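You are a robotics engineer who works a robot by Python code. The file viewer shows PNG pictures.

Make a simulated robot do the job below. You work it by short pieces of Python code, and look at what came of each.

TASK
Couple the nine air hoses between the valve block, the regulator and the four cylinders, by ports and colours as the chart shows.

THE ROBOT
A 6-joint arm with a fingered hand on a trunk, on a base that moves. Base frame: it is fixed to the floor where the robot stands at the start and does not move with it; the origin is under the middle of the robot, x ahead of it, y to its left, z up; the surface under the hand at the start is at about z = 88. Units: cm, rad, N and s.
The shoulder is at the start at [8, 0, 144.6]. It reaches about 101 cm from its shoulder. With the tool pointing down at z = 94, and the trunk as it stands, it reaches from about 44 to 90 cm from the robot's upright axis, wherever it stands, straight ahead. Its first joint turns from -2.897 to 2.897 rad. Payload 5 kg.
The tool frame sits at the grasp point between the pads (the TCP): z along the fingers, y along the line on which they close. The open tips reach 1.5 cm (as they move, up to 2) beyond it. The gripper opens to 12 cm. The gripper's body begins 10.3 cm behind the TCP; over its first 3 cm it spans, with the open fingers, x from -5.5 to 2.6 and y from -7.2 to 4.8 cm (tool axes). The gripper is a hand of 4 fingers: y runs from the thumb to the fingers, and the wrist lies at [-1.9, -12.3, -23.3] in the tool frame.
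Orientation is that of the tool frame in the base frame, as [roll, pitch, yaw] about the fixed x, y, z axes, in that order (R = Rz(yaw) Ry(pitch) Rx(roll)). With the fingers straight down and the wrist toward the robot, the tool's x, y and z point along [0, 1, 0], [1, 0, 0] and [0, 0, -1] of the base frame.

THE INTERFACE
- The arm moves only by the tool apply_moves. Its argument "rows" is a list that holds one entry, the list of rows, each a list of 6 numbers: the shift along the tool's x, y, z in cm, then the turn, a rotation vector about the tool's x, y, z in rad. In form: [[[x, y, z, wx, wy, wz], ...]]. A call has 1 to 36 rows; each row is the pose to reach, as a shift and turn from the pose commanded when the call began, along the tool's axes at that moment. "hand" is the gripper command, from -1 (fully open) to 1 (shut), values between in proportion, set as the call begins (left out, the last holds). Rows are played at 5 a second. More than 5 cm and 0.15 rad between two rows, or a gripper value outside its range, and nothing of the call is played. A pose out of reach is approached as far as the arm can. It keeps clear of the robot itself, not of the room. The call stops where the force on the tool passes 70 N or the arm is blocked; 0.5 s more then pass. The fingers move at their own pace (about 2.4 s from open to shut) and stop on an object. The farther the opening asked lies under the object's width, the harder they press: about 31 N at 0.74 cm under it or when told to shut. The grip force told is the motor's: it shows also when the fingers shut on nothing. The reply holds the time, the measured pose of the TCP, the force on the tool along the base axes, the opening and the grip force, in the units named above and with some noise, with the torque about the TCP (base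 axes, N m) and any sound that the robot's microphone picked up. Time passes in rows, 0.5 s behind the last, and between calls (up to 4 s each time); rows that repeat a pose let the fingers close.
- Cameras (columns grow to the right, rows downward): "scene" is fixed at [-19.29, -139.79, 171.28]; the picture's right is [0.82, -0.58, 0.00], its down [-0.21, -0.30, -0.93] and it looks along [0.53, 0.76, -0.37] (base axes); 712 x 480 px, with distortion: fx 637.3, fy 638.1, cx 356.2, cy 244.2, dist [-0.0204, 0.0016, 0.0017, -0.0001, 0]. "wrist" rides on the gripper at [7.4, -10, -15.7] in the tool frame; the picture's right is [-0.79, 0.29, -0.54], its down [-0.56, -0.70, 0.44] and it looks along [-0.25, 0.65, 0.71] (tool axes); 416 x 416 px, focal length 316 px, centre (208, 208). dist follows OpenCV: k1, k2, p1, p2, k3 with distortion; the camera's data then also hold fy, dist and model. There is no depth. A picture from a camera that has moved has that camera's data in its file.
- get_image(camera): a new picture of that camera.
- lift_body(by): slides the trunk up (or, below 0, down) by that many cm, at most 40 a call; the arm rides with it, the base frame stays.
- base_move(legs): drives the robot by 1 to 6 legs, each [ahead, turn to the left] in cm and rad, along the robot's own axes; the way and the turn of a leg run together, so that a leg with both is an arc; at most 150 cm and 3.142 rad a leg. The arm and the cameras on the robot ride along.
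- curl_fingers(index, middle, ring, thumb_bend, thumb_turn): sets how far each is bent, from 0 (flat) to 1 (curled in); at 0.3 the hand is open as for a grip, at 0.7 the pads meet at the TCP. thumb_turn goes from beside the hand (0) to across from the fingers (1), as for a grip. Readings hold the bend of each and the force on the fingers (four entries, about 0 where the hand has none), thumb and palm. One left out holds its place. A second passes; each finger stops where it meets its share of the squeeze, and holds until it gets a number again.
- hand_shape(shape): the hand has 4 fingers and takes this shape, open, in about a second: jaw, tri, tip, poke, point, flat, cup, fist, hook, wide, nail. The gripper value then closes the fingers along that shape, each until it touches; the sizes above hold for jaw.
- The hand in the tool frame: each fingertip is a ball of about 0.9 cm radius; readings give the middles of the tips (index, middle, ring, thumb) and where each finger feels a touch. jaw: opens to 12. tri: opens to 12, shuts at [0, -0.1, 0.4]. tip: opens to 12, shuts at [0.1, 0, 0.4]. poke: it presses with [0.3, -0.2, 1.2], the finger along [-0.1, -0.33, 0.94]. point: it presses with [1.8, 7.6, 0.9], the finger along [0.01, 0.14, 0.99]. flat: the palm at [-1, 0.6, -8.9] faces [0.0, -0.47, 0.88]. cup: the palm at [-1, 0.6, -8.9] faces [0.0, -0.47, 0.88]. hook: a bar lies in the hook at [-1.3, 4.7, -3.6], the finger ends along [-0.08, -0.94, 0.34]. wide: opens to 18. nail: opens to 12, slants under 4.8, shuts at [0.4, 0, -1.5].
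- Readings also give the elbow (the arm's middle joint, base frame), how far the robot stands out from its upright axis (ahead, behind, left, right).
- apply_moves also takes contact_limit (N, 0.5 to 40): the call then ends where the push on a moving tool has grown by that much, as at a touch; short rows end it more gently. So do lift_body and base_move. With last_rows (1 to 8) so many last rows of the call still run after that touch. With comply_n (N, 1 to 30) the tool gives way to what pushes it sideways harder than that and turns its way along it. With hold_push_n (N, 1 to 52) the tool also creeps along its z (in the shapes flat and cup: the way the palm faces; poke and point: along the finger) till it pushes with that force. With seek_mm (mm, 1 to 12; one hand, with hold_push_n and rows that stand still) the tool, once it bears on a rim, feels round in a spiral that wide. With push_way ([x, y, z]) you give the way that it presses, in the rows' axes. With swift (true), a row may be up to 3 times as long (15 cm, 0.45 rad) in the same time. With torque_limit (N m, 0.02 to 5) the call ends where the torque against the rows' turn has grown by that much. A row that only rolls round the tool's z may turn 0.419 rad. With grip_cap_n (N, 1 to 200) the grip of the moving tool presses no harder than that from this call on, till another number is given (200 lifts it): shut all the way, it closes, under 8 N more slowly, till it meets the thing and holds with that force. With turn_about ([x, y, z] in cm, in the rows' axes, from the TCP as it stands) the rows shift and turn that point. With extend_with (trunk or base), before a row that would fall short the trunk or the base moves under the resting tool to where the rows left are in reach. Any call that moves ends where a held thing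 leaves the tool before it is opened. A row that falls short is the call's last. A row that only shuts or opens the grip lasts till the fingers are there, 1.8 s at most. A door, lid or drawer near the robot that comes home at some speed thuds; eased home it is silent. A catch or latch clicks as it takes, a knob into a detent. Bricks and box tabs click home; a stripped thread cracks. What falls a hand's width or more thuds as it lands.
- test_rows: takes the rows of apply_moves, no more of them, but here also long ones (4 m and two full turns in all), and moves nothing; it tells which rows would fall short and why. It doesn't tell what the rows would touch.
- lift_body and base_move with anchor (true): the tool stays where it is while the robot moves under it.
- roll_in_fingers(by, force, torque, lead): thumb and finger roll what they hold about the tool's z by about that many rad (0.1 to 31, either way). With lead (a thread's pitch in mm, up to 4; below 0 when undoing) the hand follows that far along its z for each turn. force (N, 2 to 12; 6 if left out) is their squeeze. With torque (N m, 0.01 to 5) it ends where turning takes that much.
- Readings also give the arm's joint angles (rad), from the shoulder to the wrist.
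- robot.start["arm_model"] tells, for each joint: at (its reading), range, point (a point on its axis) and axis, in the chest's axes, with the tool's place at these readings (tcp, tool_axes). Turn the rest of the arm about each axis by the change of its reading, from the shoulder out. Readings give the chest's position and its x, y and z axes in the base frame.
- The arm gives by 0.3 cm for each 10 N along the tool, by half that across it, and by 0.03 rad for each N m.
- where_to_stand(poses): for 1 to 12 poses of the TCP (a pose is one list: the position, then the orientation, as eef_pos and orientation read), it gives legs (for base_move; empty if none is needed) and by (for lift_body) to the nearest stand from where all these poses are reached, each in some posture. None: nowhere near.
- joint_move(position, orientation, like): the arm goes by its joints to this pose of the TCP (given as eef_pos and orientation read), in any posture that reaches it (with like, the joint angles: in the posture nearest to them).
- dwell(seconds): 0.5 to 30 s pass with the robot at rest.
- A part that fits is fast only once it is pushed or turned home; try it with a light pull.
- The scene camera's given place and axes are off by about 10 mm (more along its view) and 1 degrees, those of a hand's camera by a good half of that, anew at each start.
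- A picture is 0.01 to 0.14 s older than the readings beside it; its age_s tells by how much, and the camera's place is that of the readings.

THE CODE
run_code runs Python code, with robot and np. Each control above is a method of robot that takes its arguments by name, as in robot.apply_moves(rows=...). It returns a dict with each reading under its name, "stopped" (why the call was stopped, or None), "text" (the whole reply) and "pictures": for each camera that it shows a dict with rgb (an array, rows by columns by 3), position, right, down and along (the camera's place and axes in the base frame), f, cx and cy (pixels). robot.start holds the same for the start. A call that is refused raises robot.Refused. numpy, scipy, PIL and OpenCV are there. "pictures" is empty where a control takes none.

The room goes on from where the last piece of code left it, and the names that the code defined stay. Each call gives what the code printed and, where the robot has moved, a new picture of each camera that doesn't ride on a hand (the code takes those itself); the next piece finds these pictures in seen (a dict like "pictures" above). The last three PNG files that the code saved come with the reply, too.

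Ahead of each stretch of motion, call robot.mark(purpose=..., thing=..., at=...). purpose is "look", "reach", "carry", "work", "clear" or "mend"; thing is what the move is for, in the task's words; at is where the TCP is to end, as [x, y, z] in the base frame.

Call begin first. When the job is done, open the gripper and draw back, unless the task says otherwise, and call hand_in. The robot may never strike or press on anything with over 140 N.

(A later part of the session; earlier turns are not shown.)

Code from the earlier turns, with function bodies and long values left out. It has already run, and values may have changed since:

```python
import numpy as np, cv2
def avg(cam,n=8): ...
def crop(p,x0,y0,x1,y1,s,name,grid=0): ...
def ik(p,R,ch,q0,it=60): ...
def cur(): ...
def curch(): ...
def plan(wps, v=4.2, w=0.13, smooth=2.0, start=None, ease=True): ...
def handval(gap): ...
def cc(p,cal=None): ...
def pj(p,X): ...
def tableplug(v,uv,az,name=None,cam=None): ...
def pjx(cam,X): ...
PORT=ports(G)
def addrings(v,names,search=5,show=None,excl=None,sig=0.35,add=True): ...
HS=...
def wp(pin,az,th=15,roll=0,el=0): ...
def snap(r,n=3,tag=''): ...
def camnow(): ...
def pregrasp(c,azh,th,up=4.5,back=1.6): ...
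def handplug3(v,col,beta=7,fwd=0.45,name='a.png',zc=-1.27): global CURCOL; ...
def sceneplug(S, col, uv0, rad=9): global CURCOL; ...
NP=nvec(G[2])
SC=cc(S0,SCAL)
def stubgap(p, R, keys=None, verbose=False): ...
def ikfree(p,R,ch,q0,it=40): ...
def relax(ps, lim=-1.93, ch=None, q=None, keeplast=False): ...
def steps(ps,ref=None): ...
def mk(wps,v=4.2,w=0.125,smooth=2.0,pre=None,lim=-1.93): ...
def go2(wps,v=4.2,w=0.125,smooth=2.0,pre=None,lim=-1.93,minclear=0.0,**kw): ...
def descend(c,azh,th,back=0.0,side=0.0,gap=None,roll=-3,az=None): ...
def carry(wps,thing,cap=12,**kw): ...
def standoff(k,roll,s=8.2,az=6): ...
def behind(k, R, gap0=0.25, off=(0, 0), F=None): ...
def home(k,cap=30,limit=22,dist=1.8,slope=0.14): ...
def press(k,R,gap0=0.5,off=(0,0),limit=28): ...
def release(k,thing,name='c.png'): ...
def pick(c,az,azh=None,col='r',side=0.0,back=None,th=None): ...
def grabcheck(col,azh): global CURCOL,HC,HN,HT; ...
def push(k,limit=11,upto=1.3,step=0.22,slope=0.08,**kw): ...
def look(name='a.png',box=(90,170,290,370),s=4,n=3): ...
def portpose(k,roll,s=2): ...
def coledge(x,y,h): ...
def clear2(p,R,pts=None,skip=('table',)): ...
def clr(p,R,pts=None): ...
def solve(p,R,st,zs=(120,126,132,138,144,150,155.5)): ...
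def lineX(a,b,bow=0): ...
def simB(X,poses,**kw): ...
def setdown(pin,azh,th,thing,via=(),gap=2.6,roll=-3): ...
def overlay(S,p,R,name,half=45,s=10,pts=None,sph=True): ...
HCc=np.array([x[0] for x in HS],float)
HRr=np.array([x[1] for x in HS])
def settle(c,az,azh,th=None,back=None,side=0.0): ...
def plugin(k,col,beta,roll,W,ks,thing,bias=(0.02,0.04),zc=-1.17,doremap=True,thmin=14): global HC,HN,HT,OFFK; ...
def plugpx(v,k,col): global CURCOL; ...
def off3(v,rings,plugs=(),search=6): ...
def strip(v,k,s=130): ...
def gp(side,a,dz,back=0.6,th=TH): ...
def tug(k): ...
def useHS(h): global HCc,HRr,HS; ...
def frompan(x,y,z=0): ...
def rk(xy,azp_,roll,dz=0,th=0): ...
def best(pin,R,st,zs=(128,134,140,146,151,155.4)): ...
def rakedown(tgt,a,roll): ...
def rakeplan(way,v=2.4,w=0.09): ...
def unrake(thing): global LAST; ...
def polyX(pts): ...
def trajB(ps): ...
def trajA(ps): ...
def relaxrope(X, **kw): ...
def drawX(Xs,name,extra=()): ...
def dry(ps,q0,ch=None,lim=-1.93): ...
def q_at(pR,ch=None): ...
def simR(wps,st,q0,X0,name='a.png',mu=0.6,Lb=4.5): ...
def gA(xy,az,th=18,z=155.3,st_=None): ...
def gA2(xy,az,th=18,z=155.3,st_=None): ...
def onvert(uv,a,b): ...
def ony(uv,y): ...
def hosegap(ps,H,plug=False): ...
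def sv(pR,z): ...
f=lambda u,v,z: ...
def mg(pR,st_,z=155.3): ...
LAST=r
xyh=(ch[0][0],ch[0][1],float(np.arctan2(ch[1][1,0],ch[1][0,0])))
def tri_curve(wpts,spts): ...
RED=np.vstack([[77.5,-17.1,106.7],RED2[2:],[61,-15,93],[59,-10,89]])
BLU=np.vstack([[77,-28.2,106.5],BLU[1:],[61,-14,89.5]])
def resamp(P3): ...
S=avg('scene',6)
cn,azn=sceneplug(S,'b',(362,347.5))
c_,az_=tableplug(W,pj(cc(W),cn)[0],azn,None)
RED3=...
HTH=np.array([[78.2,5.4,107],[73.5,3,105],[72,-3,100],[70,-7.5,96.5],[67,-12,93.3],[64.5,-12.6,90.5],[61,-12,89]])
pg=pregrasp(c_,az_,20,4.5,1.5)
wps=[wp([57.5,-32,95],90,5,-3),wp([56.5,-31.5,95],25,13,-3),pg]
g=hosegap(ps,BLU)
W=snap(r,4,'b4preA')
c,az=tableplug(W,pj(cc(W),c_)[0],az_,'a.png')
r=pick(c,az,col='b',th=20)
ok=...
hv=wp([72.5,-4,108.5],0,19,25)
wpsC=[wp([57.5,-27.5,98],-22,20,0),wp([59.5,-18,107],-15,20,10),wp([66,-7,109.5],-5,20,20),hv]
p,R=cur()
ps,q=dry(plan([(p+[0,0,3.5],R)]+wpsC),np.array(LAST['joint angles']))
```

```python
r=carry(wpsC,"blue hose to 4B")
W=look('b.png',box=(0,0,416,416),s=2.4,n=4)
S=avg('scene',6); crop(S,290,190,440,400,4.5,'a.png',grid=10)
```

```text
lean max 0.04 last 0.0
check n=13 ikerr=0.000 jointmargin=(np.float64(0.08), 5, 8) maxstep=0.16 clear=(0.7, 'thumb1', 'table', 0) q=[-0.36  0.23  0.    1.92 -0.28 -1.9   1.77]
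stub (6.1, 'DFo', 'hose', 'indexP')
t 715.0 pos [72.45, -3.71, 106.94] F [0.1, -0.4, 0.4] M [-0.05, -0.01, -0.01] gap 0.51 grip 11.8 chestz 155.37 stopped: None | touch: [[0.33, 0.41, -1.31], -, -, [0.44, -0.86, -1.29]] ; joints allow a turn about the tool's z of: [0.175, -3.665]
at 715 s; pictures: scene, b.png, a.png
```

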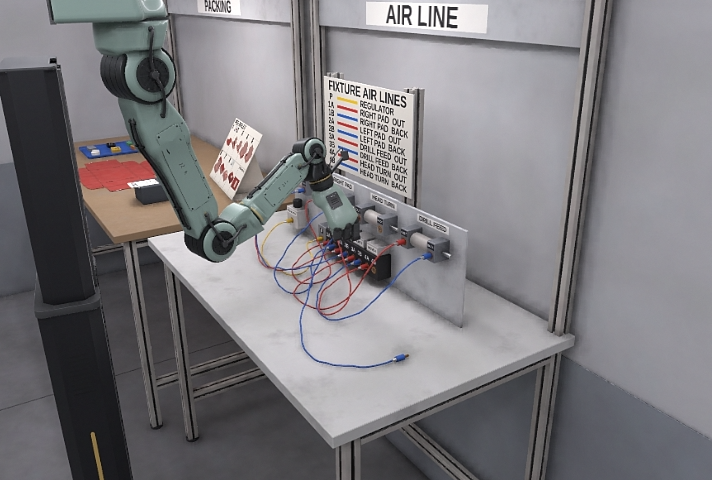

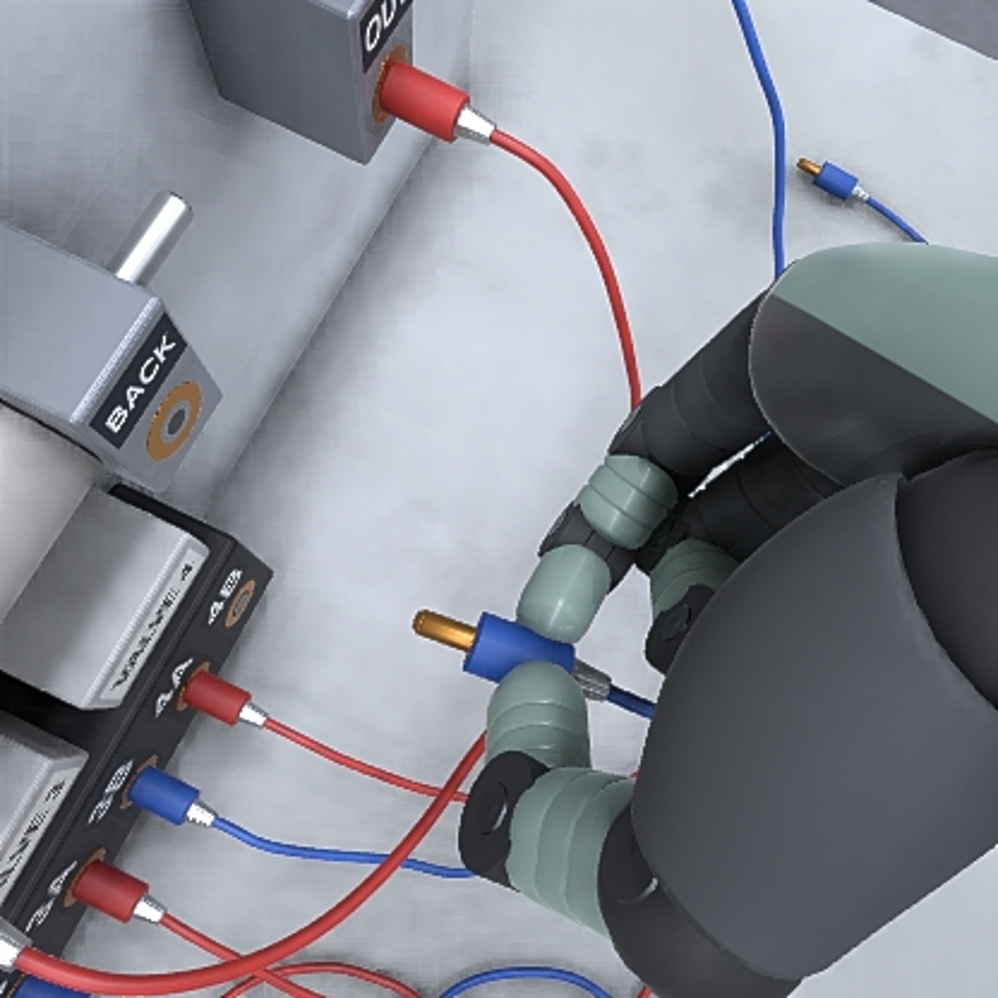

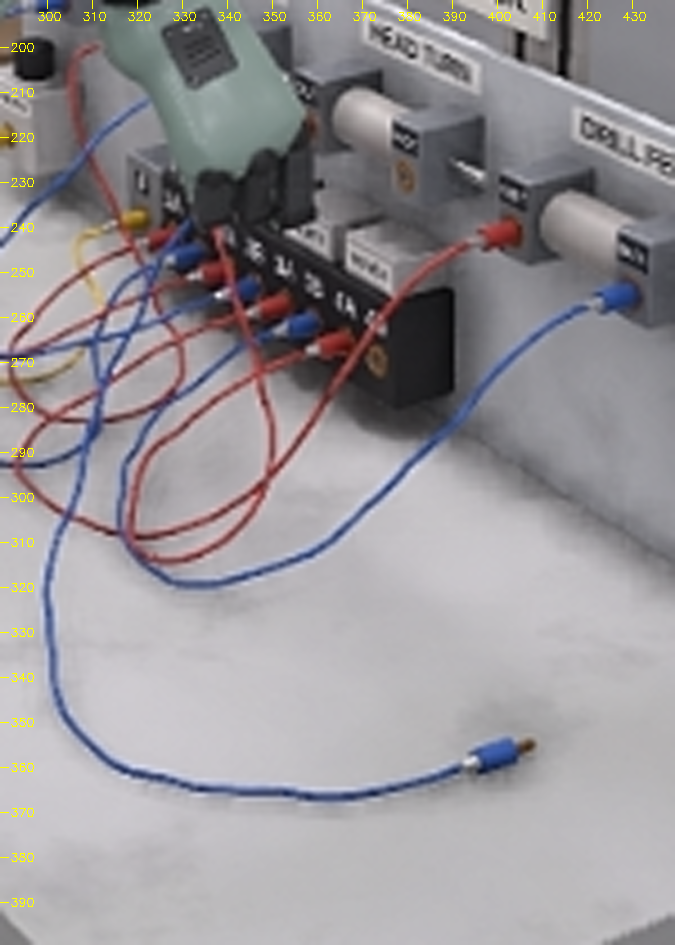

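```python
cam=cc(W)
H2=tri_curve([(u/2.4,v/2.4) for u,v in[(100,984),(200,978),(290,945),(370,885),(430,818),(480,745)]],[(352.3,218.7),(341.7,225),(337.7,233.3),(339,246.7),(344,261.7),(348.7,276.7),(350.3,290),(346.7,301.7)]); print(H2.round(1))
R4=tri_curve([(u/2.4,v/2.4) for u,v in[(530,155),(580,212),(615,290),(636,395)]],[(394,244),(385,249),(375,257),(360,276),(345,295),(332,304),(316,308)]); print(R4.round(1))
HTH=np.vstack([[78.2,5.4,107],H2,[69.5,-8.5,95.5],[67,-12,93.3],[64.5,-12.6,90.5],[61,-12,89]])
so=wp(PORT['4B']-7.0*NP+[0,0,1.4],3,18,33)
wps=[wp([75.8,-3.5,104.5],2,18,28),wp([76.2,-3,99],3,18,31),so]
ps,q=dry(plan(wps),np.array(LAST['joint angles'])); print(hosegap(ps,RED,True),min(stubgap(*x)[0] for x in ps))
Hd=np.vstack([np.linspace(a,b,6) for a,b in zip(HTH[:-1],HTH[1:])])
for p,R in ps:
    C=p+HCc@R.T; D=np.linalg.norm(C[:,None]-Hd[None],axis=2)-HRr[:,None]-0.2; o=np.argsort(D.min(1))[:3]
    print(p.round(1),[(HS[i][2],round(D[i].min(),1),((Hd[D[i].argmin()]-C[i])).round(1).tolist()) for i in o])
```

```text
[[ 80.5  10.6  94.7]
 [ 76.7   6.2 102.9]
 [ 74.9   4.3 104.2]
 [ 73.7   2.2 105.1]
 [ 73.1   0.1 106.5]
 [ 72.2  -1.6 101.9]]
[[ 77.6 -17.3 106.5]
 [ 75.6 -16.9 105.6]
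 [ 73.7 -16.  104. ]
 [ 71.4 -14.7 100.4]]
lean max 0.0 last 0.0
n 5 err 0.0 margin 0.17 colgap 19.3 clr 4.8 elbow z 116.5 q3max 1.84 steps [3.88 0.05]
(3.7, 2.0, 'palm2') (3.5, '4A', 'hose', 'thumb1')
[ 73.8  -3.5 105.3] [('thumb1', np.float64(1.2), [-0.4, 0.6, -2.3]), ('thumb2', np.float64(4.3), [0.7, 1.0, -5.7]), ('ringd', np.float64(5.4), [3.7, 5.1, -2.2])]
[ 75.7  -3.1 102. ] [('thumb1', np.float64(1.1), [-2.1, 0.7, 0.5]), ('thumb2', np.float64(1.4), [-1.2, 0.9, -2.5]), ('ringd', np.float64(3.1), [1.3, 3.8, -1.6])]
[76.  -2.7 98.2] [('ringd', np.float64(0.1), [-0.4, 0.5, -1.2]), ('thumb2', np.float64(0.3), [-1.7, 0.4, 0.3]), ('ringk', np.float64(0.5), [-1.1, 1.1, -0.9])]
[75.8 -2.3 94.9] [('thumb0', np.float64(-0.0), [-0.8, 2.3, -0.2]), ('ringd', np.float64(0.4), [-0.7, -1.2, 0.9]), ('ring0', np.float64(0.5), [-0.5, 1.8, -0.6])]
[75.7 -2.2 93.5] [('ring0', np.float64(-0.5), [-0.8, 0.3, -0.4]), ('thumb0', np.float64(-0.5), [-1.1, 1.6, -0.7]), ('palm2', np.float64(-0.1), [-1.0, 3.3, -1.9])]
at 715 s; pictures: none, as the robot has not moved
```

```python
so=wp(PORT['4B']-6.8*NP+[0,0,1.4],3,18,33)
wps=[wp([76.4,-4.4,105.5],2,18,28),wp([76.8,-3.8,99.5],3,18,31),so]
robot.mark(purpose="carry",thing="blue hose to 4B",at=list(so[0]))
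r=go2(wps,v=2.6,minclear=1.5)
W=snap(r,6,'4Bstand'); CURCOL='b'; handplug3(W,'b',5,zc=-1.17)
addrings(W,['4B'],show='b.png',add=False)
```

```text
lean max 0.0 last 0.0
check n=8 ikerr=0.000 jointmargin=(np.float64(0.15), 5, 0) maxstep=0.08 clear=(4.0, 'indexD', 'table', 7) q=[-0.3   0.23  0.    1.5  -0.1  -1.49  1.79]
stub (3.0, 'DFo', 'hose', 'palm2')
t 717.2 pos [75.84, -2.19, 93.31] F [0.6, 0.1, 0.6] M [-0.01, 0.02, 0.03] gap 0.51 grip 12.5 chestz 155.37 stopped: None | touch: [[0.41, 0.38, -1.28], -, -, [0.46, -0.88, -1.3]] ; joints allow a turn about the tool's z of: [1.745, -3.491]
in hand: beta 5 centre [ 0.77 -0.4  -1.04] theta 18.3 yaw -3.5 tip [ 3.1  -0.55 -0.27] err 0.156
4B [112.48 216.42] d [-1.38  0.63] amp [0.73] e 0.146 1.0
at 717 s; pictures: scene, a.png, b.png
```

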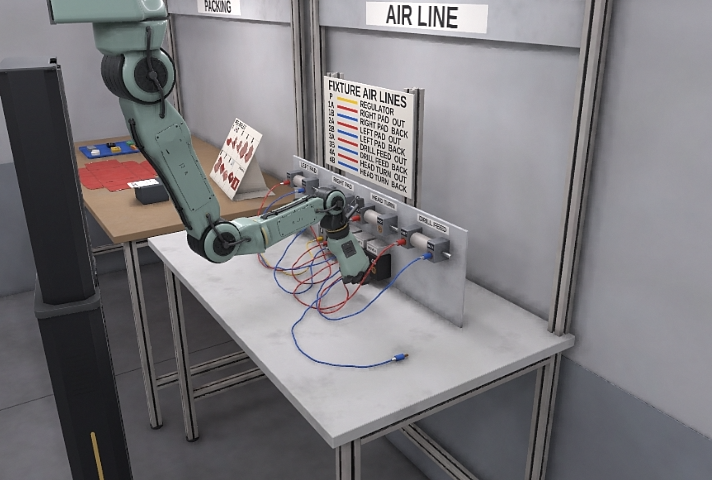

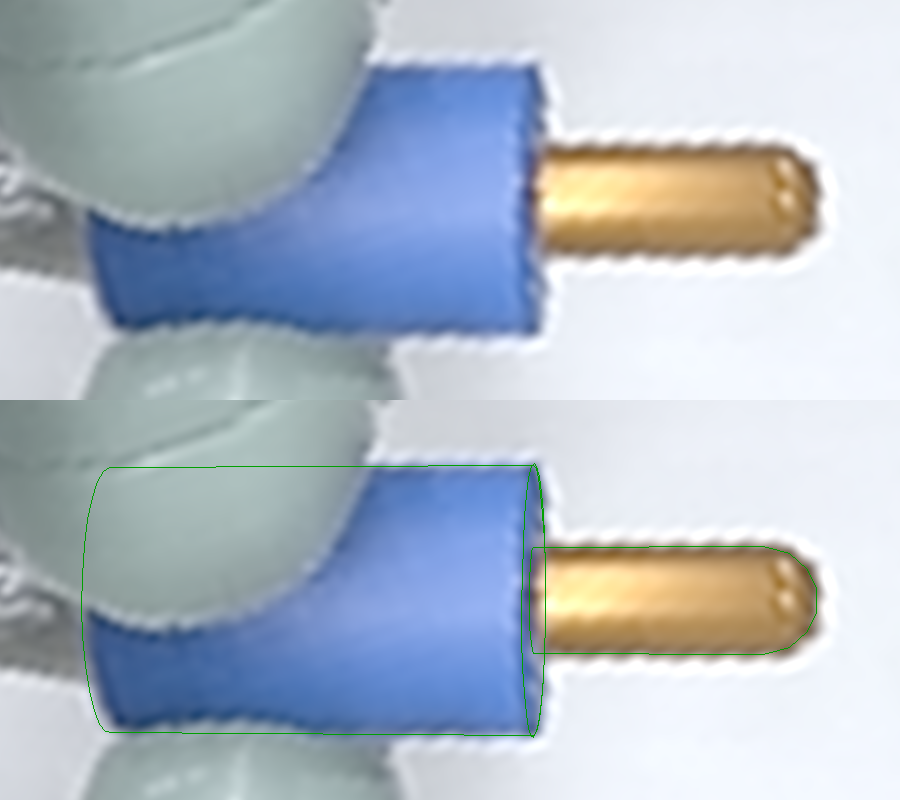

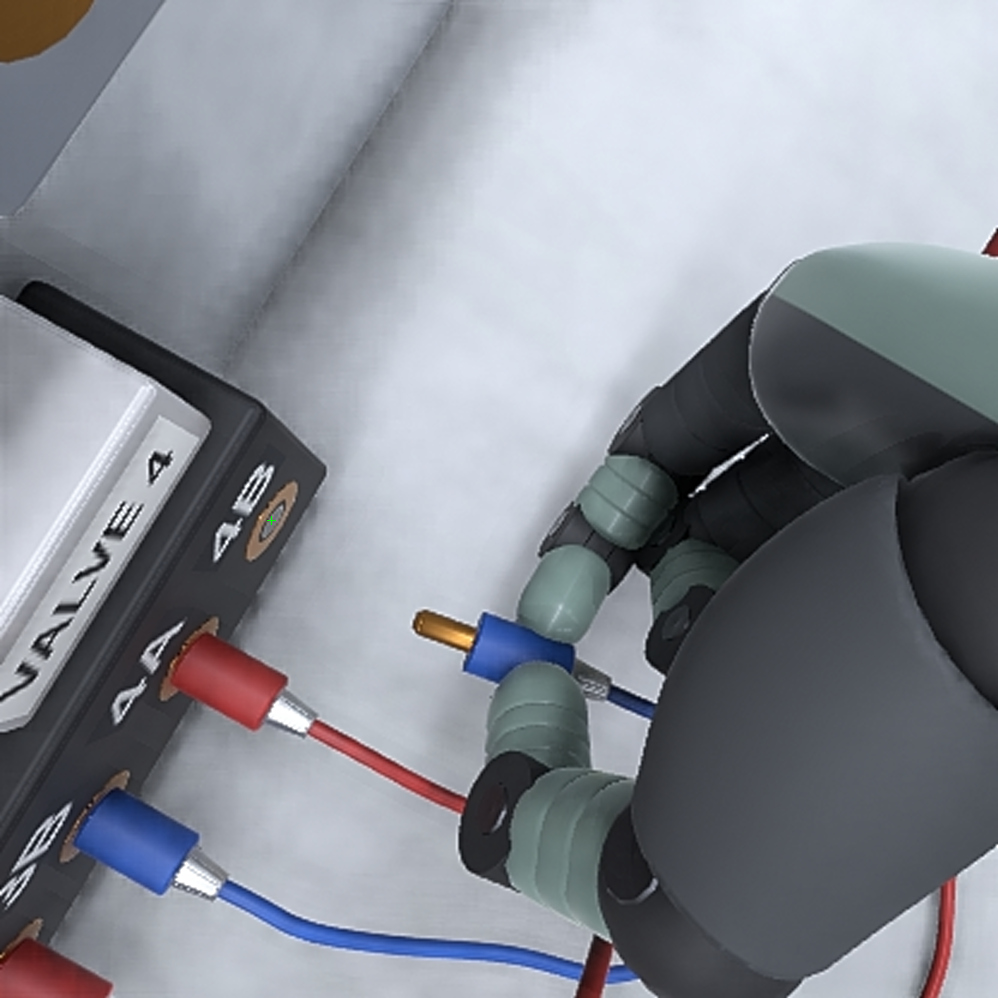

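```python
ok=plugin('4B','b',5,33,W,['4B'],"blue hose to 4B",bias=(0,0.15),doremap=False); print(ok)
S=avg('scene',4); crop(S,290,190,440,400,4.5,'b.png')
```

```text
in hand: beta 5 centre [ 0.77 -0.4  -1.04] theta 18.3 yaw -3.5 tip [ 3.1  -0.55 -0.27] err 0.156
4B px [-1.46  0.59] amp [0.72] 0.14
local offset (in,left,up) 0.06 0.07 -0.01
check n=4 ikerr=0.000 jointmargin=(np.float64(0.52), 5, 0) maxstep=0.10 clear=(0.5, 'thumb1', 'valve', 3) q=[-0.31  0.39  0.    1.24 -0.14 -1.43  1.96]
t 718.2 pos [78.85, -2.2, 92.33] F [-0.5, 0.1, -0.2] M [0.04, 0.01, 0.0] gap 0.52 grip 5.3 chestz 155.37 stopped: None | touch: [[0.34, 0.4, -1.1], -, -, [0.3, -0.88, -1.15]] ; joints allow a turn about the tool's z of: [1.571, -1.396]
4B tip-port (in, left, up) [-0.98  0.03  0.2 ] dir [1. 0. 0.]
t 720.5 pos [80.7, -2.29, 92.51] F [-5.3, 0.0, 0.1] M [0.0, -0.04, -0.02] gap 0.45 grip 14.7 chestz 155.32 stopped: None | touch: [[0.16, 0.4, -0.97], -, -, [0.39, -0.86, -1.0]] ; joints allow a turn about the tool's z of: [1.222, -1.396]
4B tip-port (in, left, up) [0.86 0.01 0.29] dir [1. 0. 0.]
[13.4, 0.1, 0.0, 0.0, 12.9, 0.0] [0.53, 1.03, -1.4] [0.34, -1.5, -1.69]
t 722.4 pos [81.47, -2.21, 92.47] F [-17.9, 0.8, 1.6] M [0.05, -0.22, -0.04] gap 0.34 grip 29.9 chestz 155.36 stopped: None | touch: [[0.24, 0.36, -0.91], -, -, [0.45, -0.8, -1.02]] ; joints allow a turn about the tool's z of: [1.047, -1.396] ; heard: snap
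4B tip-port (in, left, up) [1.66 0.04 0.41] dir [1. 0. 0.]
[30.1, 0.0, 0.1, 0.0, 28.1, 0.0] [0.53, 1.03, -1.4] [0.13, -1.53, -1.69] SNAP
t 723.7 pos [81.39, -2.26, 92.63] F [7.3, -3.1, -2.7] M [0.0, 0.06, 0.09] gap 0.28 grip 21.5 chestz 155.36 stopped: None | touch: [[0.29, 0.36, -0.94], -, -, [0.37, -0.8, -1.01]] ; joints allow a turn about the tool's z of: [1.222, -1.396]
4B tip-port (in, left, up) [1.41 0.09 0.35] dir [1. 0. 0.]
pull 7.4
True
at 724 s; pictures: scene, a.png, b.png
```

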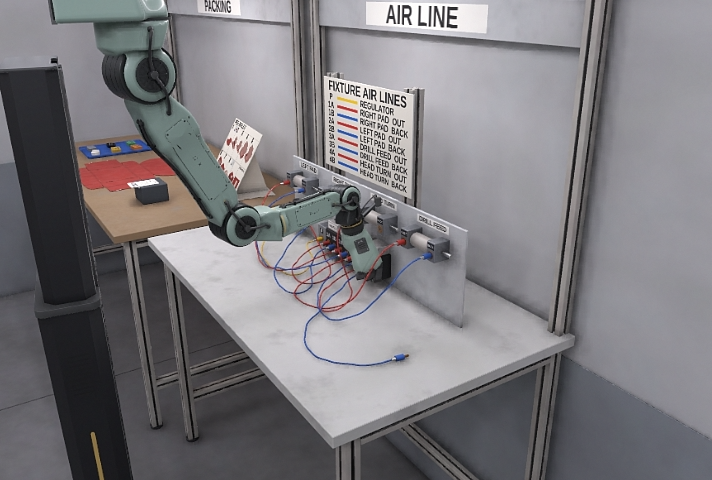

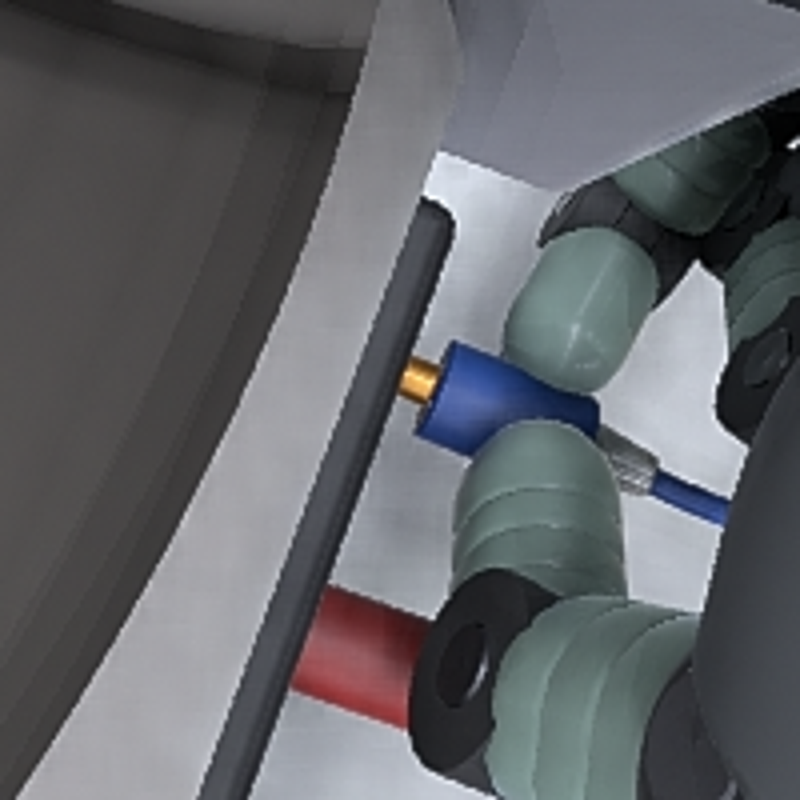

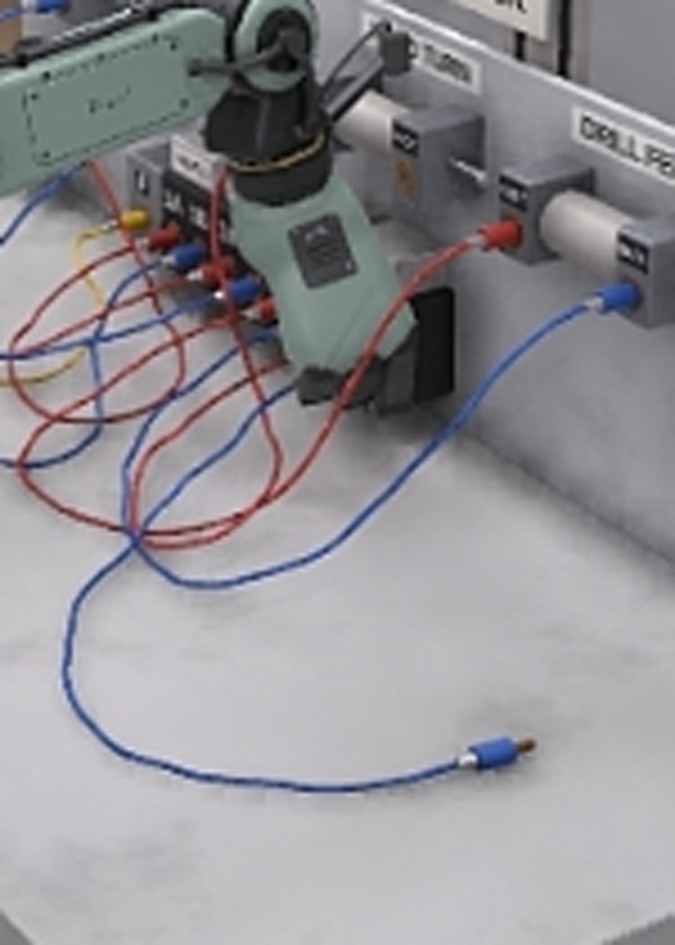

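```python
Wd=release('4B',"blue hose to 4B")
S=avg('scene',6); cf,azf=sceneplug(S,'b',(399.5,357.3))
print([(round(a),gA2(cf,a,22)) for a in(azf-8,azf,azf+8)])
pg=pregrasp(cf,azf,22,4.5,1.5); qn=np.array(LAST['joint angles'])
wps=[wp([77,-4.3,101],2,19,31),wp([75.5,-5,108.5],0,20,25),wp([66,-12,110.5],-6,21,14),wp([59.5,-27,106],-12,22,3),wp([59,-36,98],azf,22,-3),pg]
ps,q=dry(plan(wps),qn); print(hosegap(ps,RED),hosegap(ps,BLU),hosegap(ps,HTH),hosegap([pg,wp([cf[0],cf[1],89],azf,22,-3)],BLU))
```

```text
lean max 0.0 last 0.0
t 725.9 pos [78.36, -3.49, 94.95] F [-0.2, -0.1, 0.9] M [-0.01, 0.01, -0.01] gap 2.79 grip 0.0 chestz 155.43 stopped: None | joints allow a turn about the tool's z of: [1.396, -4.189]
scene plug [ 63.78 -38.84] az -12 cost 4.5
[(-20, (0.72, 11.0, (1.3, 'DFb', 'hose', 'cam'))), (-12, (0.69, 12.6, (2.7, 'DFb', 'hose', 'cam'))), (-4, (0.65, 14.2, (4.2, 'DFb', 'hose', 'cam')))]
lean max 0.01 last 0.0
n 16 err 0.0 margin 0.08 colgap 13.0 clr 4.2 elbow z 114.5 q3max 2.15 steps [4.05 0.07]
(2.9, 0.0, 'palm2') (8.0, 11.5, 'thumb1') (1.0, 0.0, 'ringd') (3.7, 1.0, 'cam')
at 726 s; pictures: scene, c.png
```

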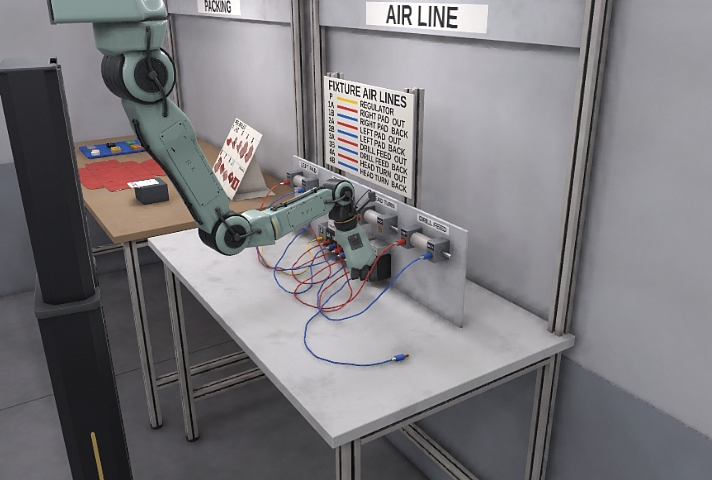

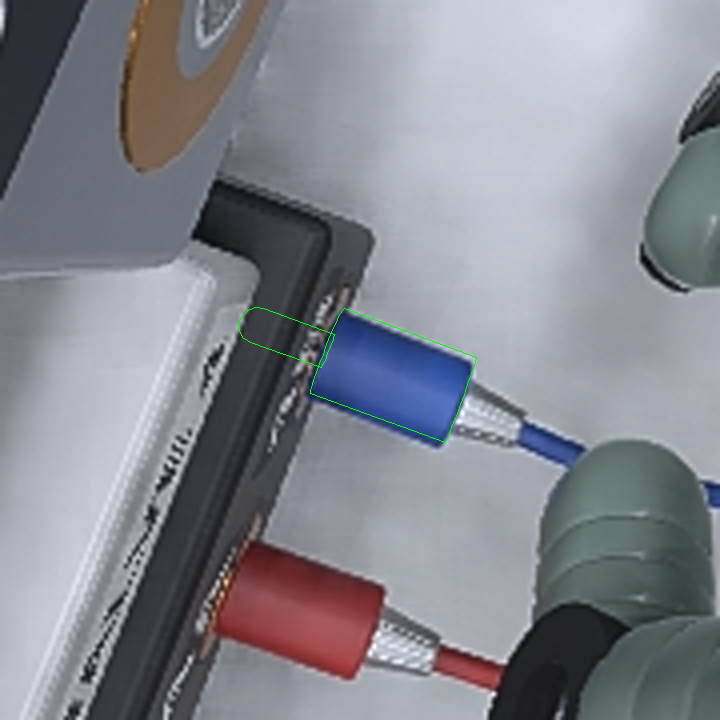

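```python
robot.mark(purpose="reach",thing="blue hose from 4B",at=list(pg[0]))
r=go2(wps,hand=handval(2.6),minclear=0.5)
W=snap(r,4,'b4far'); CURCOL='b'; c,az=tableplug(W,pj(cc(W),cf)[0],azf,'a.png')
```

```text
lean max 0.01 last 0.0
check n=16 ikerr=0.000 jointmargin=(np.float64(0.08), 5, 5) maxstep=0.14 clear=(4.1, 'thumb1', 'table', 15) q=[ 0.2  -0.04  0.    1.64 -0.67 -1.16  1.63]
stub (2.9, 'DFo', 'hose', 'palm2')
t 730.1 pos [60.76, -38.14, 91.58] F [-0.5, 0.8, 0.4] M [-0.02, 0.01, -0.02] gap 2.79 grip 0.1 chestz 155.43 stopped: None | joints allow a turn about the tool's z of: [1.745, -0.873]
plug [ 63.68 -38.4   88.77] az -11.4 err 0.09
at 730 s; pictures: scene, a.png
```

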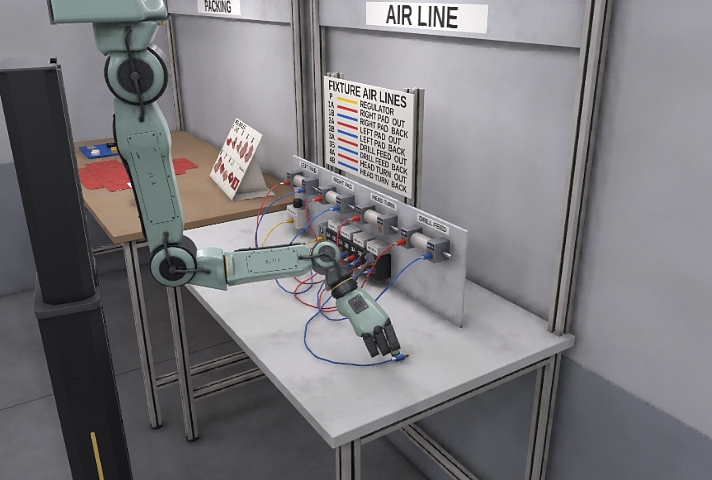

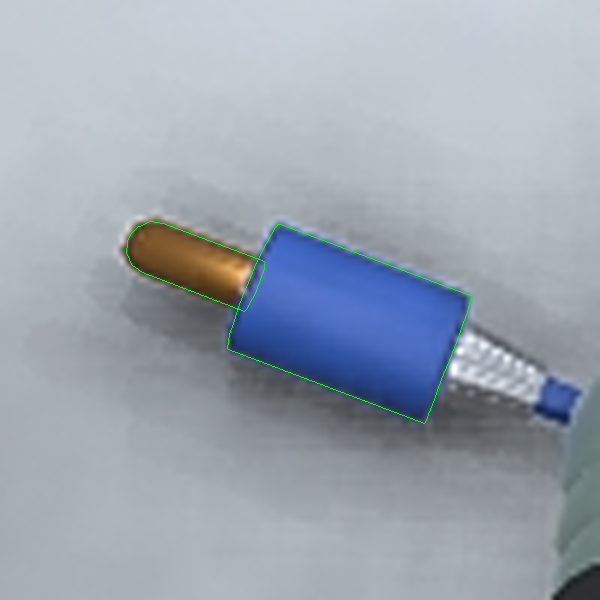

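```python
robot.mark(purpose="reach",thing="blue hose from 4B",at=[c[0],c[1],87.5])
r=pick(c,az,col='b',th=22)
ok=False
if r['stopped'] and max(r['finger forces'])<6 and camnow()[0][2]<88.2:
    ok=grabcheck('b',az)
print(ok)
so=wp(PORT['HTb']-8.2*NP+[0,0,1.2],3,20,15)
wpsC=[wp([60.5,-35,99],-12,22,0),wp([59.5,-24,107],-10,22,6),wp([63,-11,110],-4,22,12),wp([69.5,-5.8,109.5],1,21,15),so]
p,R=cur(); ps,q=dry(plan([(p+[0,0,3.5],R)]+wpsC),np.array(LAST['joint angles'])); print(hosegap(ps,RED,True),hosegap(ps,BLU,True),hosegap(ps,HTH,True),min(stubgap(*x)[0] for x in ps))
print(solve(*wp(PORT['HTb']-1.4*NP,-2.6,20,15),xyh,zs=(155.3,)),stubgap(*wp(PORT['HTb']-1.4*NP,-2.6,20,15)))
```

```text
lean max 0.0 last 0.0
check n=10 ikerr=0.000 jointmargin=(np.float64(0.86), 5, 0) maxstep=0.05 clear=(-0.6, 'thumb1', 'table', 9) q=[ 0.19  0.03  0.    1.42 -0.72 -1.05  1.74]
t 733.3 pos [63.48, -38.31, 87.67] F [0.4, -0.2, 0.8] M [0.03, 0.0, -0.02] gap 2.79 grip 0.1 chestz 155.43 stopped: stopped in row 9: the force on the tool changed by as much as was asked; the commanded pose now lies on the row's line, as far along as the tool got | touch: [-, -, -, [-0.3, -2.57, -0.7]] ; joints allow a turn about the tool's z of: [1.745, -0.698] ; stopped in row 9: the force on the tool changed by as much as was asked; the commanded pose now lies on the row's line, as far along as the tool got
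tips [ 62.87 -40.73  89.29] [ 63.55 -36.21  89.17] want [ 63.21 -38.31  88.98]
t 735.9 pos [63.44, -38.46, 87.48] F [-0.1, 0.9, 3.5] M [0.05, 0.02, -0.01] gap 0.75 grip 4.9 chestz 155.37 stopped: None | mean force: [-0.12, 0.05, 3.87] ; touch: [[0.41, 0.42, -1.33], -, -, [0.1, -1.21, -1.29]] ; joints allow a turn about the tool's z of: [1.745, -0.698]
[[0.53, 1.1, -1.5], [-1.1, -0.33, -6.73], [-3.28, -0.51, -7.64], [0.32, -1.52, -1.69]] [5.1, 0.1, 0.0, 0.0, 7.0, 0.1]
in hand: beta 3 centre [ 0.85 -0.3  -1.  ] theta 19.7 yaw -2.4 tip [ 3.16 -0.41 -0.17] err 0.11
plug [ 63.87 -38.33  88.77] az -10.4 err 0.121
table fit in tool [ 0.84 -0.27 -0.94] [ 0.93 -0.02  0.37]
True
lean max 0.0 last 0.0
n 14 err 0.0 margin 0.08 colgap 13.4 clr 7.4 elbow z 114.5 q3max 2.21 steps [4.12 0.05]
(5.3, 13.0, 'indexP') (5.3, 0.0, 'cam') (2.8, 12.5, 'thumb1') (4.3, 'DFb', 'hose', 'cam')
(1.1, 0.25, (1.1, 'indexD', 'barrel'), 155.3, array([-0.39,  0.41,  0.  ,  1.57, -0.46, -1.76,  1.82])) [(3.3, 'DFo', 'plug', 'indexP'), (4.4, 'DFo', 'hose', 'indexP'), (5.9, 'HTo', 'plug', 'thumb1')]
at 736 s; pictures: scene, c.png
```

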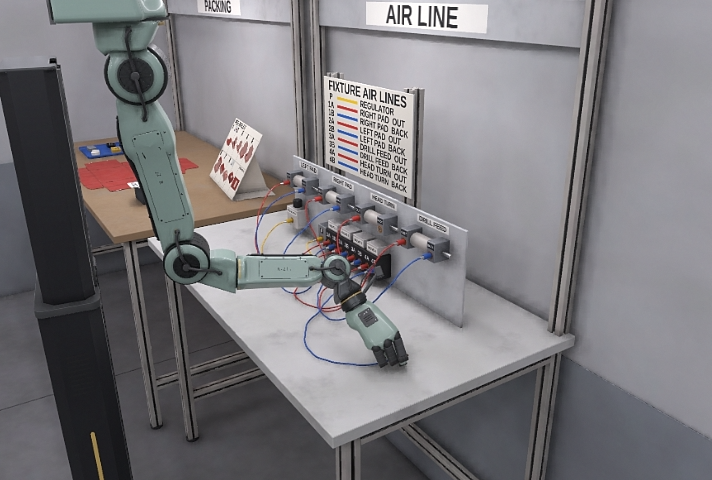

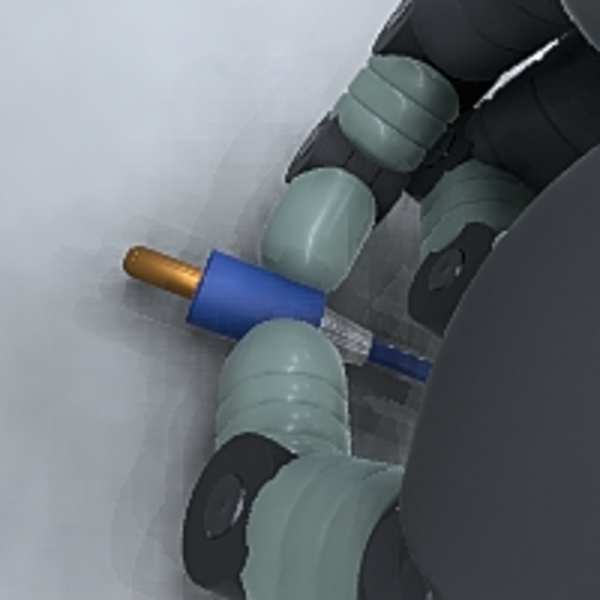

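```python
r=carry(wpsC,"blue hose to HEAD TURN BACK")
W=snap(r,6,'HTbstand'); CURCOL='b'; handplug3(W,'b',4,zc=-1.17)
addrings(W,['HTb'],show='b.png',add=False)
```

```text
lean max 0.0 last 0.0
check n=15 ikerr=0.000 jointmargin=(np.float64(0.08), 5, 10) maxstep=0.16 clear=(0.6, 'thumb1', 'table', 0) q=[-0.4   0.25  0.    1.84 -0.45 -1.83  1.69]
stub (4.6, 'DFb', 'hose', 'cam')
t 739.4 pos [74.54, -5.44, 106.53] F [0.5, 0.4, 0.0] M [0.03, -0.02, 0.04] gap 0.58 grip 11.8 chestz 155.37 stopped: None | touch: [[0.39, 0.36, -1.27], -, -, [0.35, -0.88, -1.28]] ; joints allow a turn about the tool's z of: [0.349, -3.665]
in hand: beta 4 centre [ 0.86 -0.4  -1.02] theta 19.8 yaw -4.7 tip [ 3.17 -0.6  -0.19] err 0.124
HTb [ 92.54 209.23] d [ 1.3  -0.56] amp [0.91] e 0.078 1.0
at 740 s; pictures: scene, a.png, b.png
```

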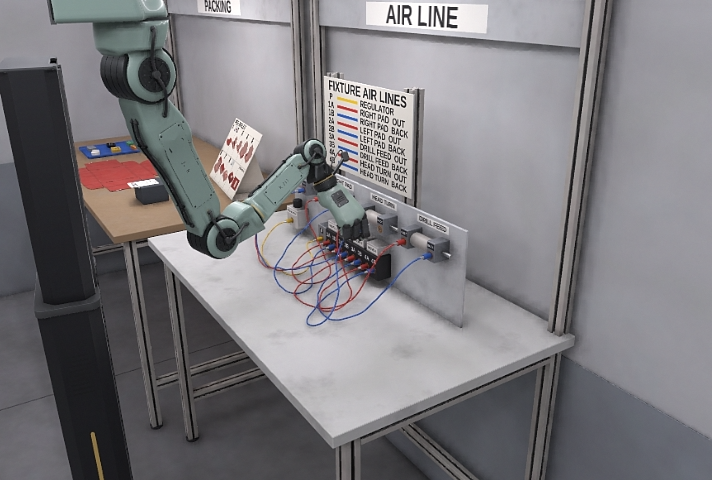

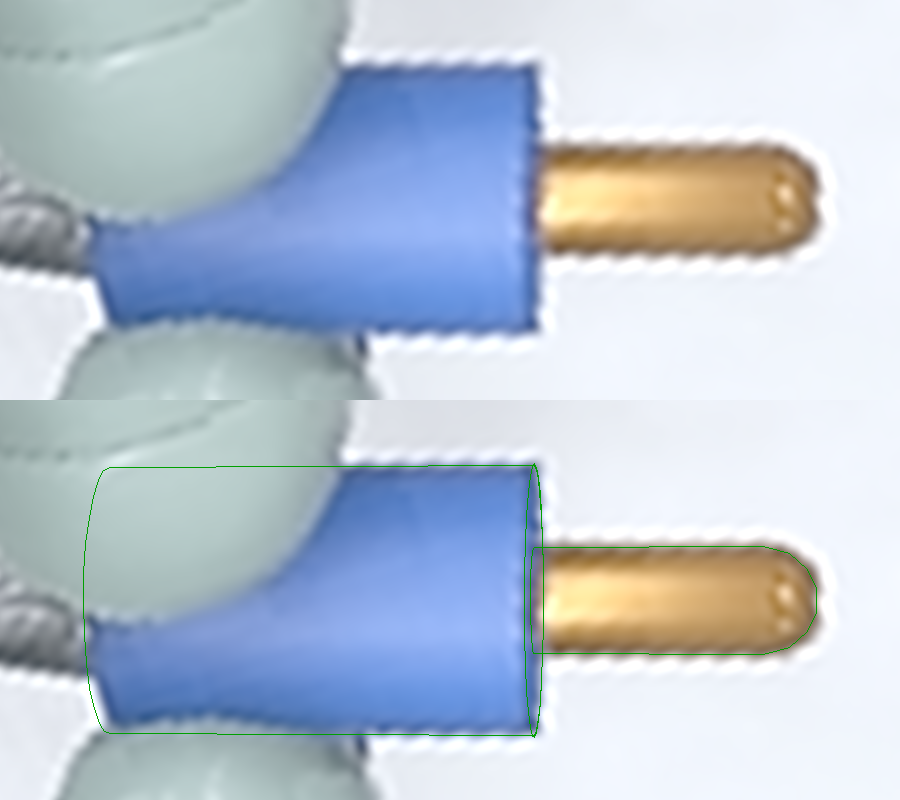

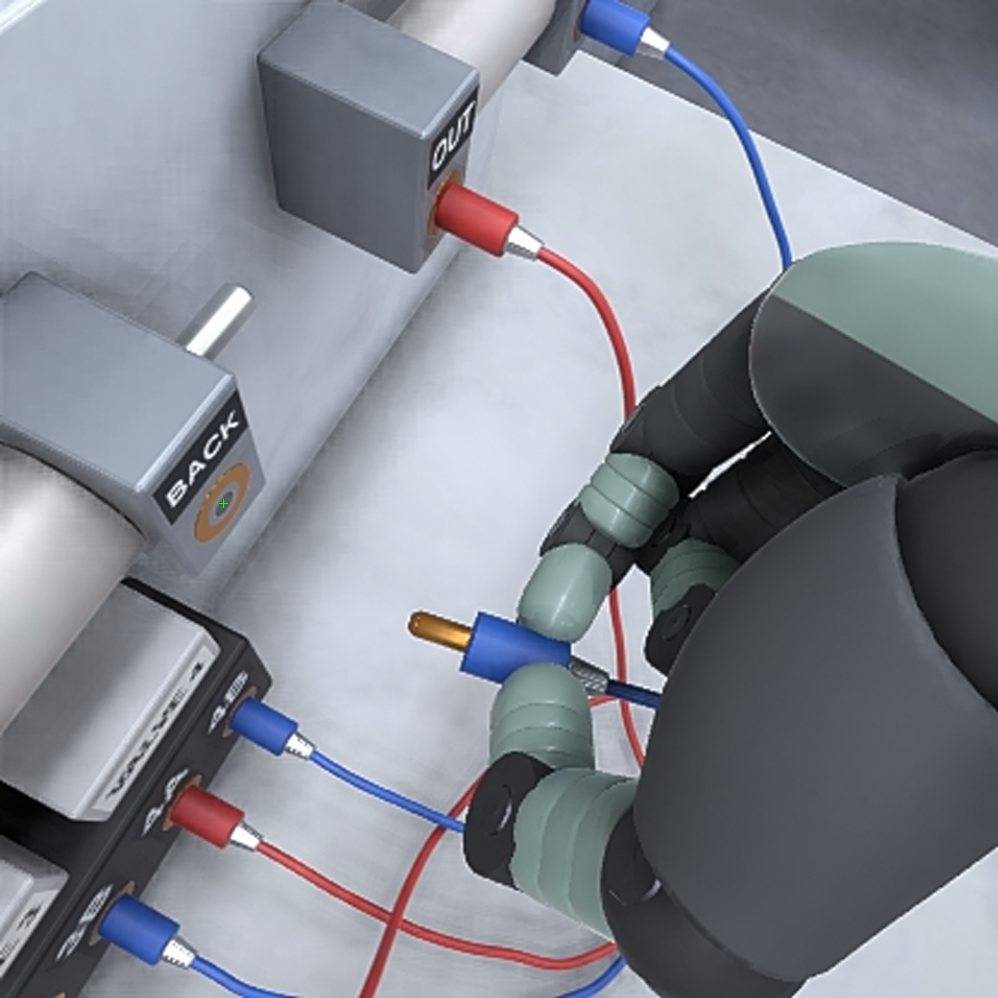

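```python
ok=plugin('HTb','b',2,15,W,['HTb'],"blue hose to HEAD TURN BACK",bias=(0.03,0.15),doremap=False); print(ok)
W2=look('b.png')
```

```text
in hand: beta 2 centre [ 0.86 -0.39 -1.01] theta 21.6 yaw -3.7 tip [ 3.14 -0.55 -0.11] err 0.12
HTb px [ 1.3  -0.56] amp [0.91] 0.08
local offset (in,left,up) -0.05 -0.06 0.02
check n=4 ikerr=0.000 jointmargin=(np.float64(0.18), 5, 0) maxstep=0.11 clear=(1.1, 'thumb1', 'barrel', 3) q=[-0.4   0.42  0.    1.55 -0.48 -1.78  1.89]
t 740.8 pos [78.6, -5.72, 106.05] F [-0.7, 0.2, -0.2] M [0.03, -0.02, 0.04] gap 0.58 grip 12.7 chestz 155.37 stopped: None | touch: [[0.43, 0.45, -1.19], -, -, [0.33, -0.9, -1.28]] ; joints allow a turn about the tool's z of: [0.349, -4.014]
HTb tip-port (in, left, up) [-0.97 -0.14  0.22] dir [1.   0.01 0.  ]
t 743.0 pos [80.61, -5.69, 106.14] F [-5.2, 0.0, -1.3] M [0.0, -0.07, -0.04] gap 0.48 grip 15.4 chestz 155.33 stopped: None | touch: [[0.51, 0.37, -1.03], -, -, [0.42, -0.9, -1.22]] ; joints allow a turn about the tool's z of: [0.524, -4.189]
HTb tip-port (in, left, up) [ 0.69 -0.05  0.33] dir [ 1. -0.  0.]
[12.8, 0.0, 0.1, 0.0, 12.1, 0.0] [0.59, 0.97, -1.38] [0.3, -1.6, -1.63]
t 744.7 pos [81.25, -5.61, 106.14] F [-18.9, 2.5, -0.1] M [0.01, -0.2, -0.02] gap 0.42 grip 30.2 chestz 155.36 stopped: None | touch: [[0.39, 0.41, -1.02], -, -, [0.55, -0.9, -1.07]] ; joints allow a turn about the tool's z of: [0.524, -4.363] ; heard: snap
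HTb tip-port (in, left, up) [1.45 0.19 0.43] dir [ 1.   -0.01 -0.  ]
[29.9, 0.0, 0.0, 0.0, 27.5, 0.0] [0.45, 0.98, -1.39] [0.06, -1.53, -1.73] SNAP
t 745.9 pos [81.08, -5.75, 106.29] F [5.4, 0.4, 1.0] M [0.02, 0.01, 0.01] gap 0.31 grip 22.0 chestz 155.37 stopped: None | touch: [[0.4, 0.39, -1.04], -, -, [0.57, -0.88, -0.99]] ; joints allow a turn about the tool's z of: [0.524, -4.189]
HTb tip-port (in, left, up) [1.29 0.08 0.41] dir [ 1.   -0.01  0.  ]
pull 5.4
True
at 746 s; pictures: scene, a.png, b.png
```

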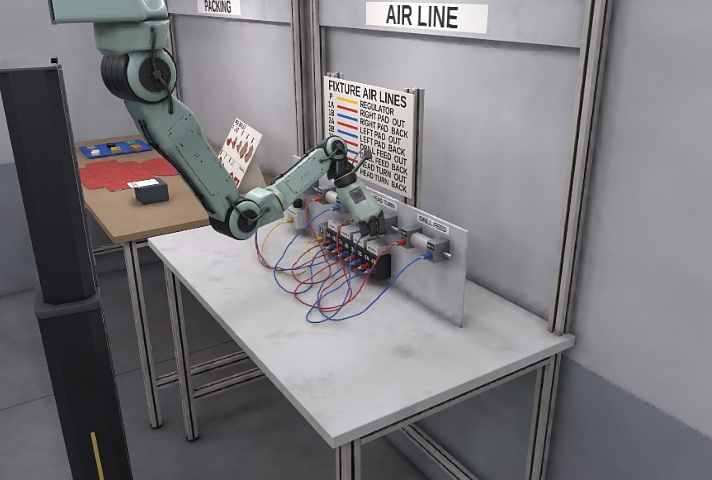

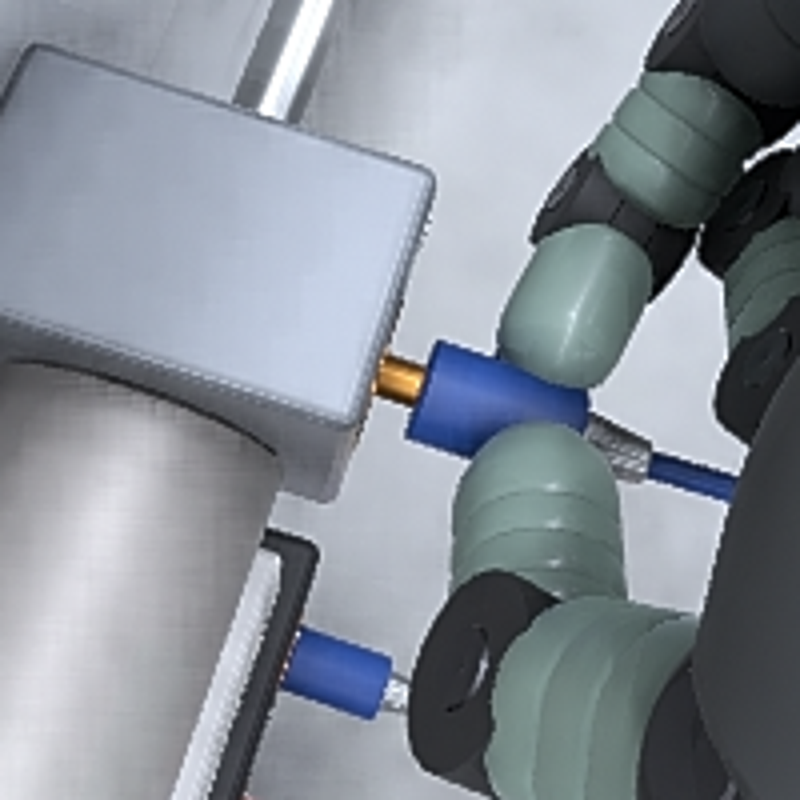

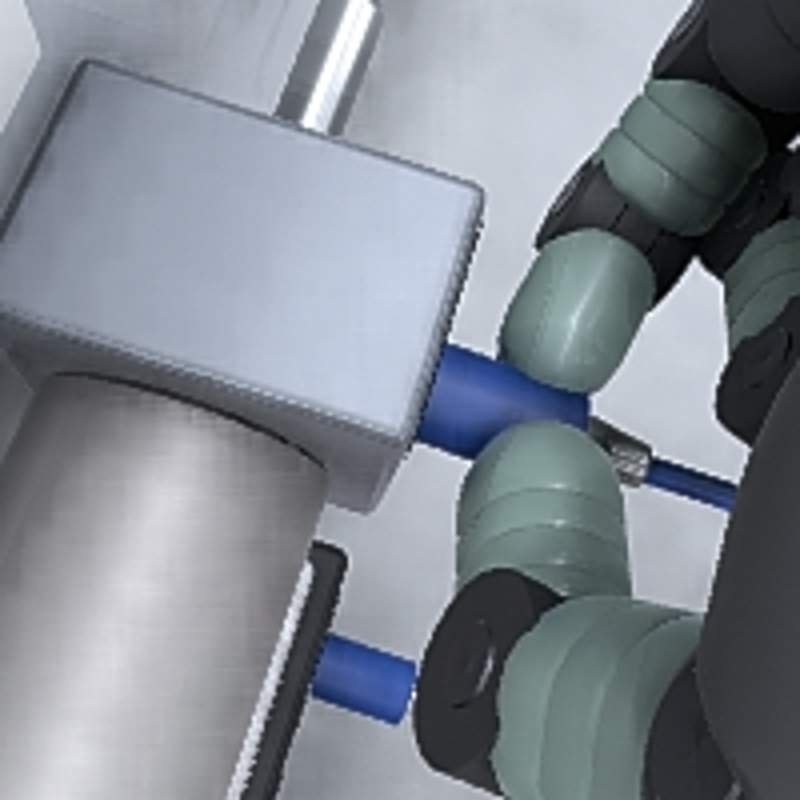

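```python
Wd=release('HTb',"blue hose to HEAD TURN BACK")
qn=np.array(LAST['joint angles']); ch=curch()
for tgt,a,ro in(((50,5,120),40,0),((48,10,122),60,-10),((45,15,120),70,-15),((52,0,124),80,-25),((45,5,125),100,-35)):
    ps,q=dry(plan([wp([72,-6.5,115],0,24,14),wp(tgt,a,20,ro)]),qn); p,R=ps[-1]; P=ik(p,R,ch,q)[2]
    uv=pjx(SC,np.vstack([p+HCc@R.T,P[2:5]])); cam_p=p+R@[7.4,-10,-15.7]; al=R@[-0.25,0.65,0.71]
    print(tgt,a,'u max',uv[:,0].max().round(),'v range',uv[:,1].min().round(),uv[:,1].max().round(),'cam',cam_p.round(),al.round(2))
```

```text
lean max 0.0 last 0.0
t 747.5 pos [77.73, -6.11, 108.59] F [-0.1, 0.3, -0.8] M [-0.01, -0.02, 0.05] gap 2.89 grip 0.1 chestz 155.24 stopped: None | joints allow a turn about the tool's z of: [0.175, -3.84]
lean max 0.17 last 0.17
n 9 err 0.16 margin 0.0 colgap 10.6 clr 6.4 elbow z 114.4 q3max 2.57 steps [4.2  0.13]
(50, 5, 120) 40 u max 272.0 v range 132.0 272.0 cam [ 42.  13. 135.] [ 0.57 -0.45 -0.69]
lean max 0.03 last 0.0
n 12 err 0.173 margin 0.0 colgap 12.7 clr 6.3 elbow z 114.4 q3max 2.57 steps [3.78 0.13]
(48, 10, 122) 60 u max 256.0 v range 128.0 266.0 cam [ 38.  18. 136.] [ 0.67 -0.38 -0.63]
lean max 0.03 last 0.0
n 14 err 0.05 margin 0.0 colgap 12.1 clr 6.2 elbow z 114.4 q3max 2.57 steps [3.61 0.12]
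(45, 15, 120) 70 u max 236.0 v range 141.0 269.0 cam [ 33.  21. 133.] [ 0.78 -0.27 -0.56]
lean max 0.02 last 0.0
n 15 err 0.508 margin 0.0 colgap 0.0 clr 6.3 elbow z 114.4 q3max 2.57 steps [3.66 0.13]
(52, 0, 124) 80 u max 283.0 v range 147.0 267.0 cam [ 37.   4. 134.] [ 0.89 -0.15 -0.41]
lean max 0.01 last 0.0
n 18 err 0.508 margin 0.0 colgap 0.0 clr 6.3 elbow z 114.4 q3max 2.57 steps [3.64 0.13]
(45, 5, 125) 100 u max 251.0 v range 156.0 241.0 cam [ 28.   4. 133.] [ 0.95  0.18 -0.24]
at 747 s; pictures: scene, c.png
```

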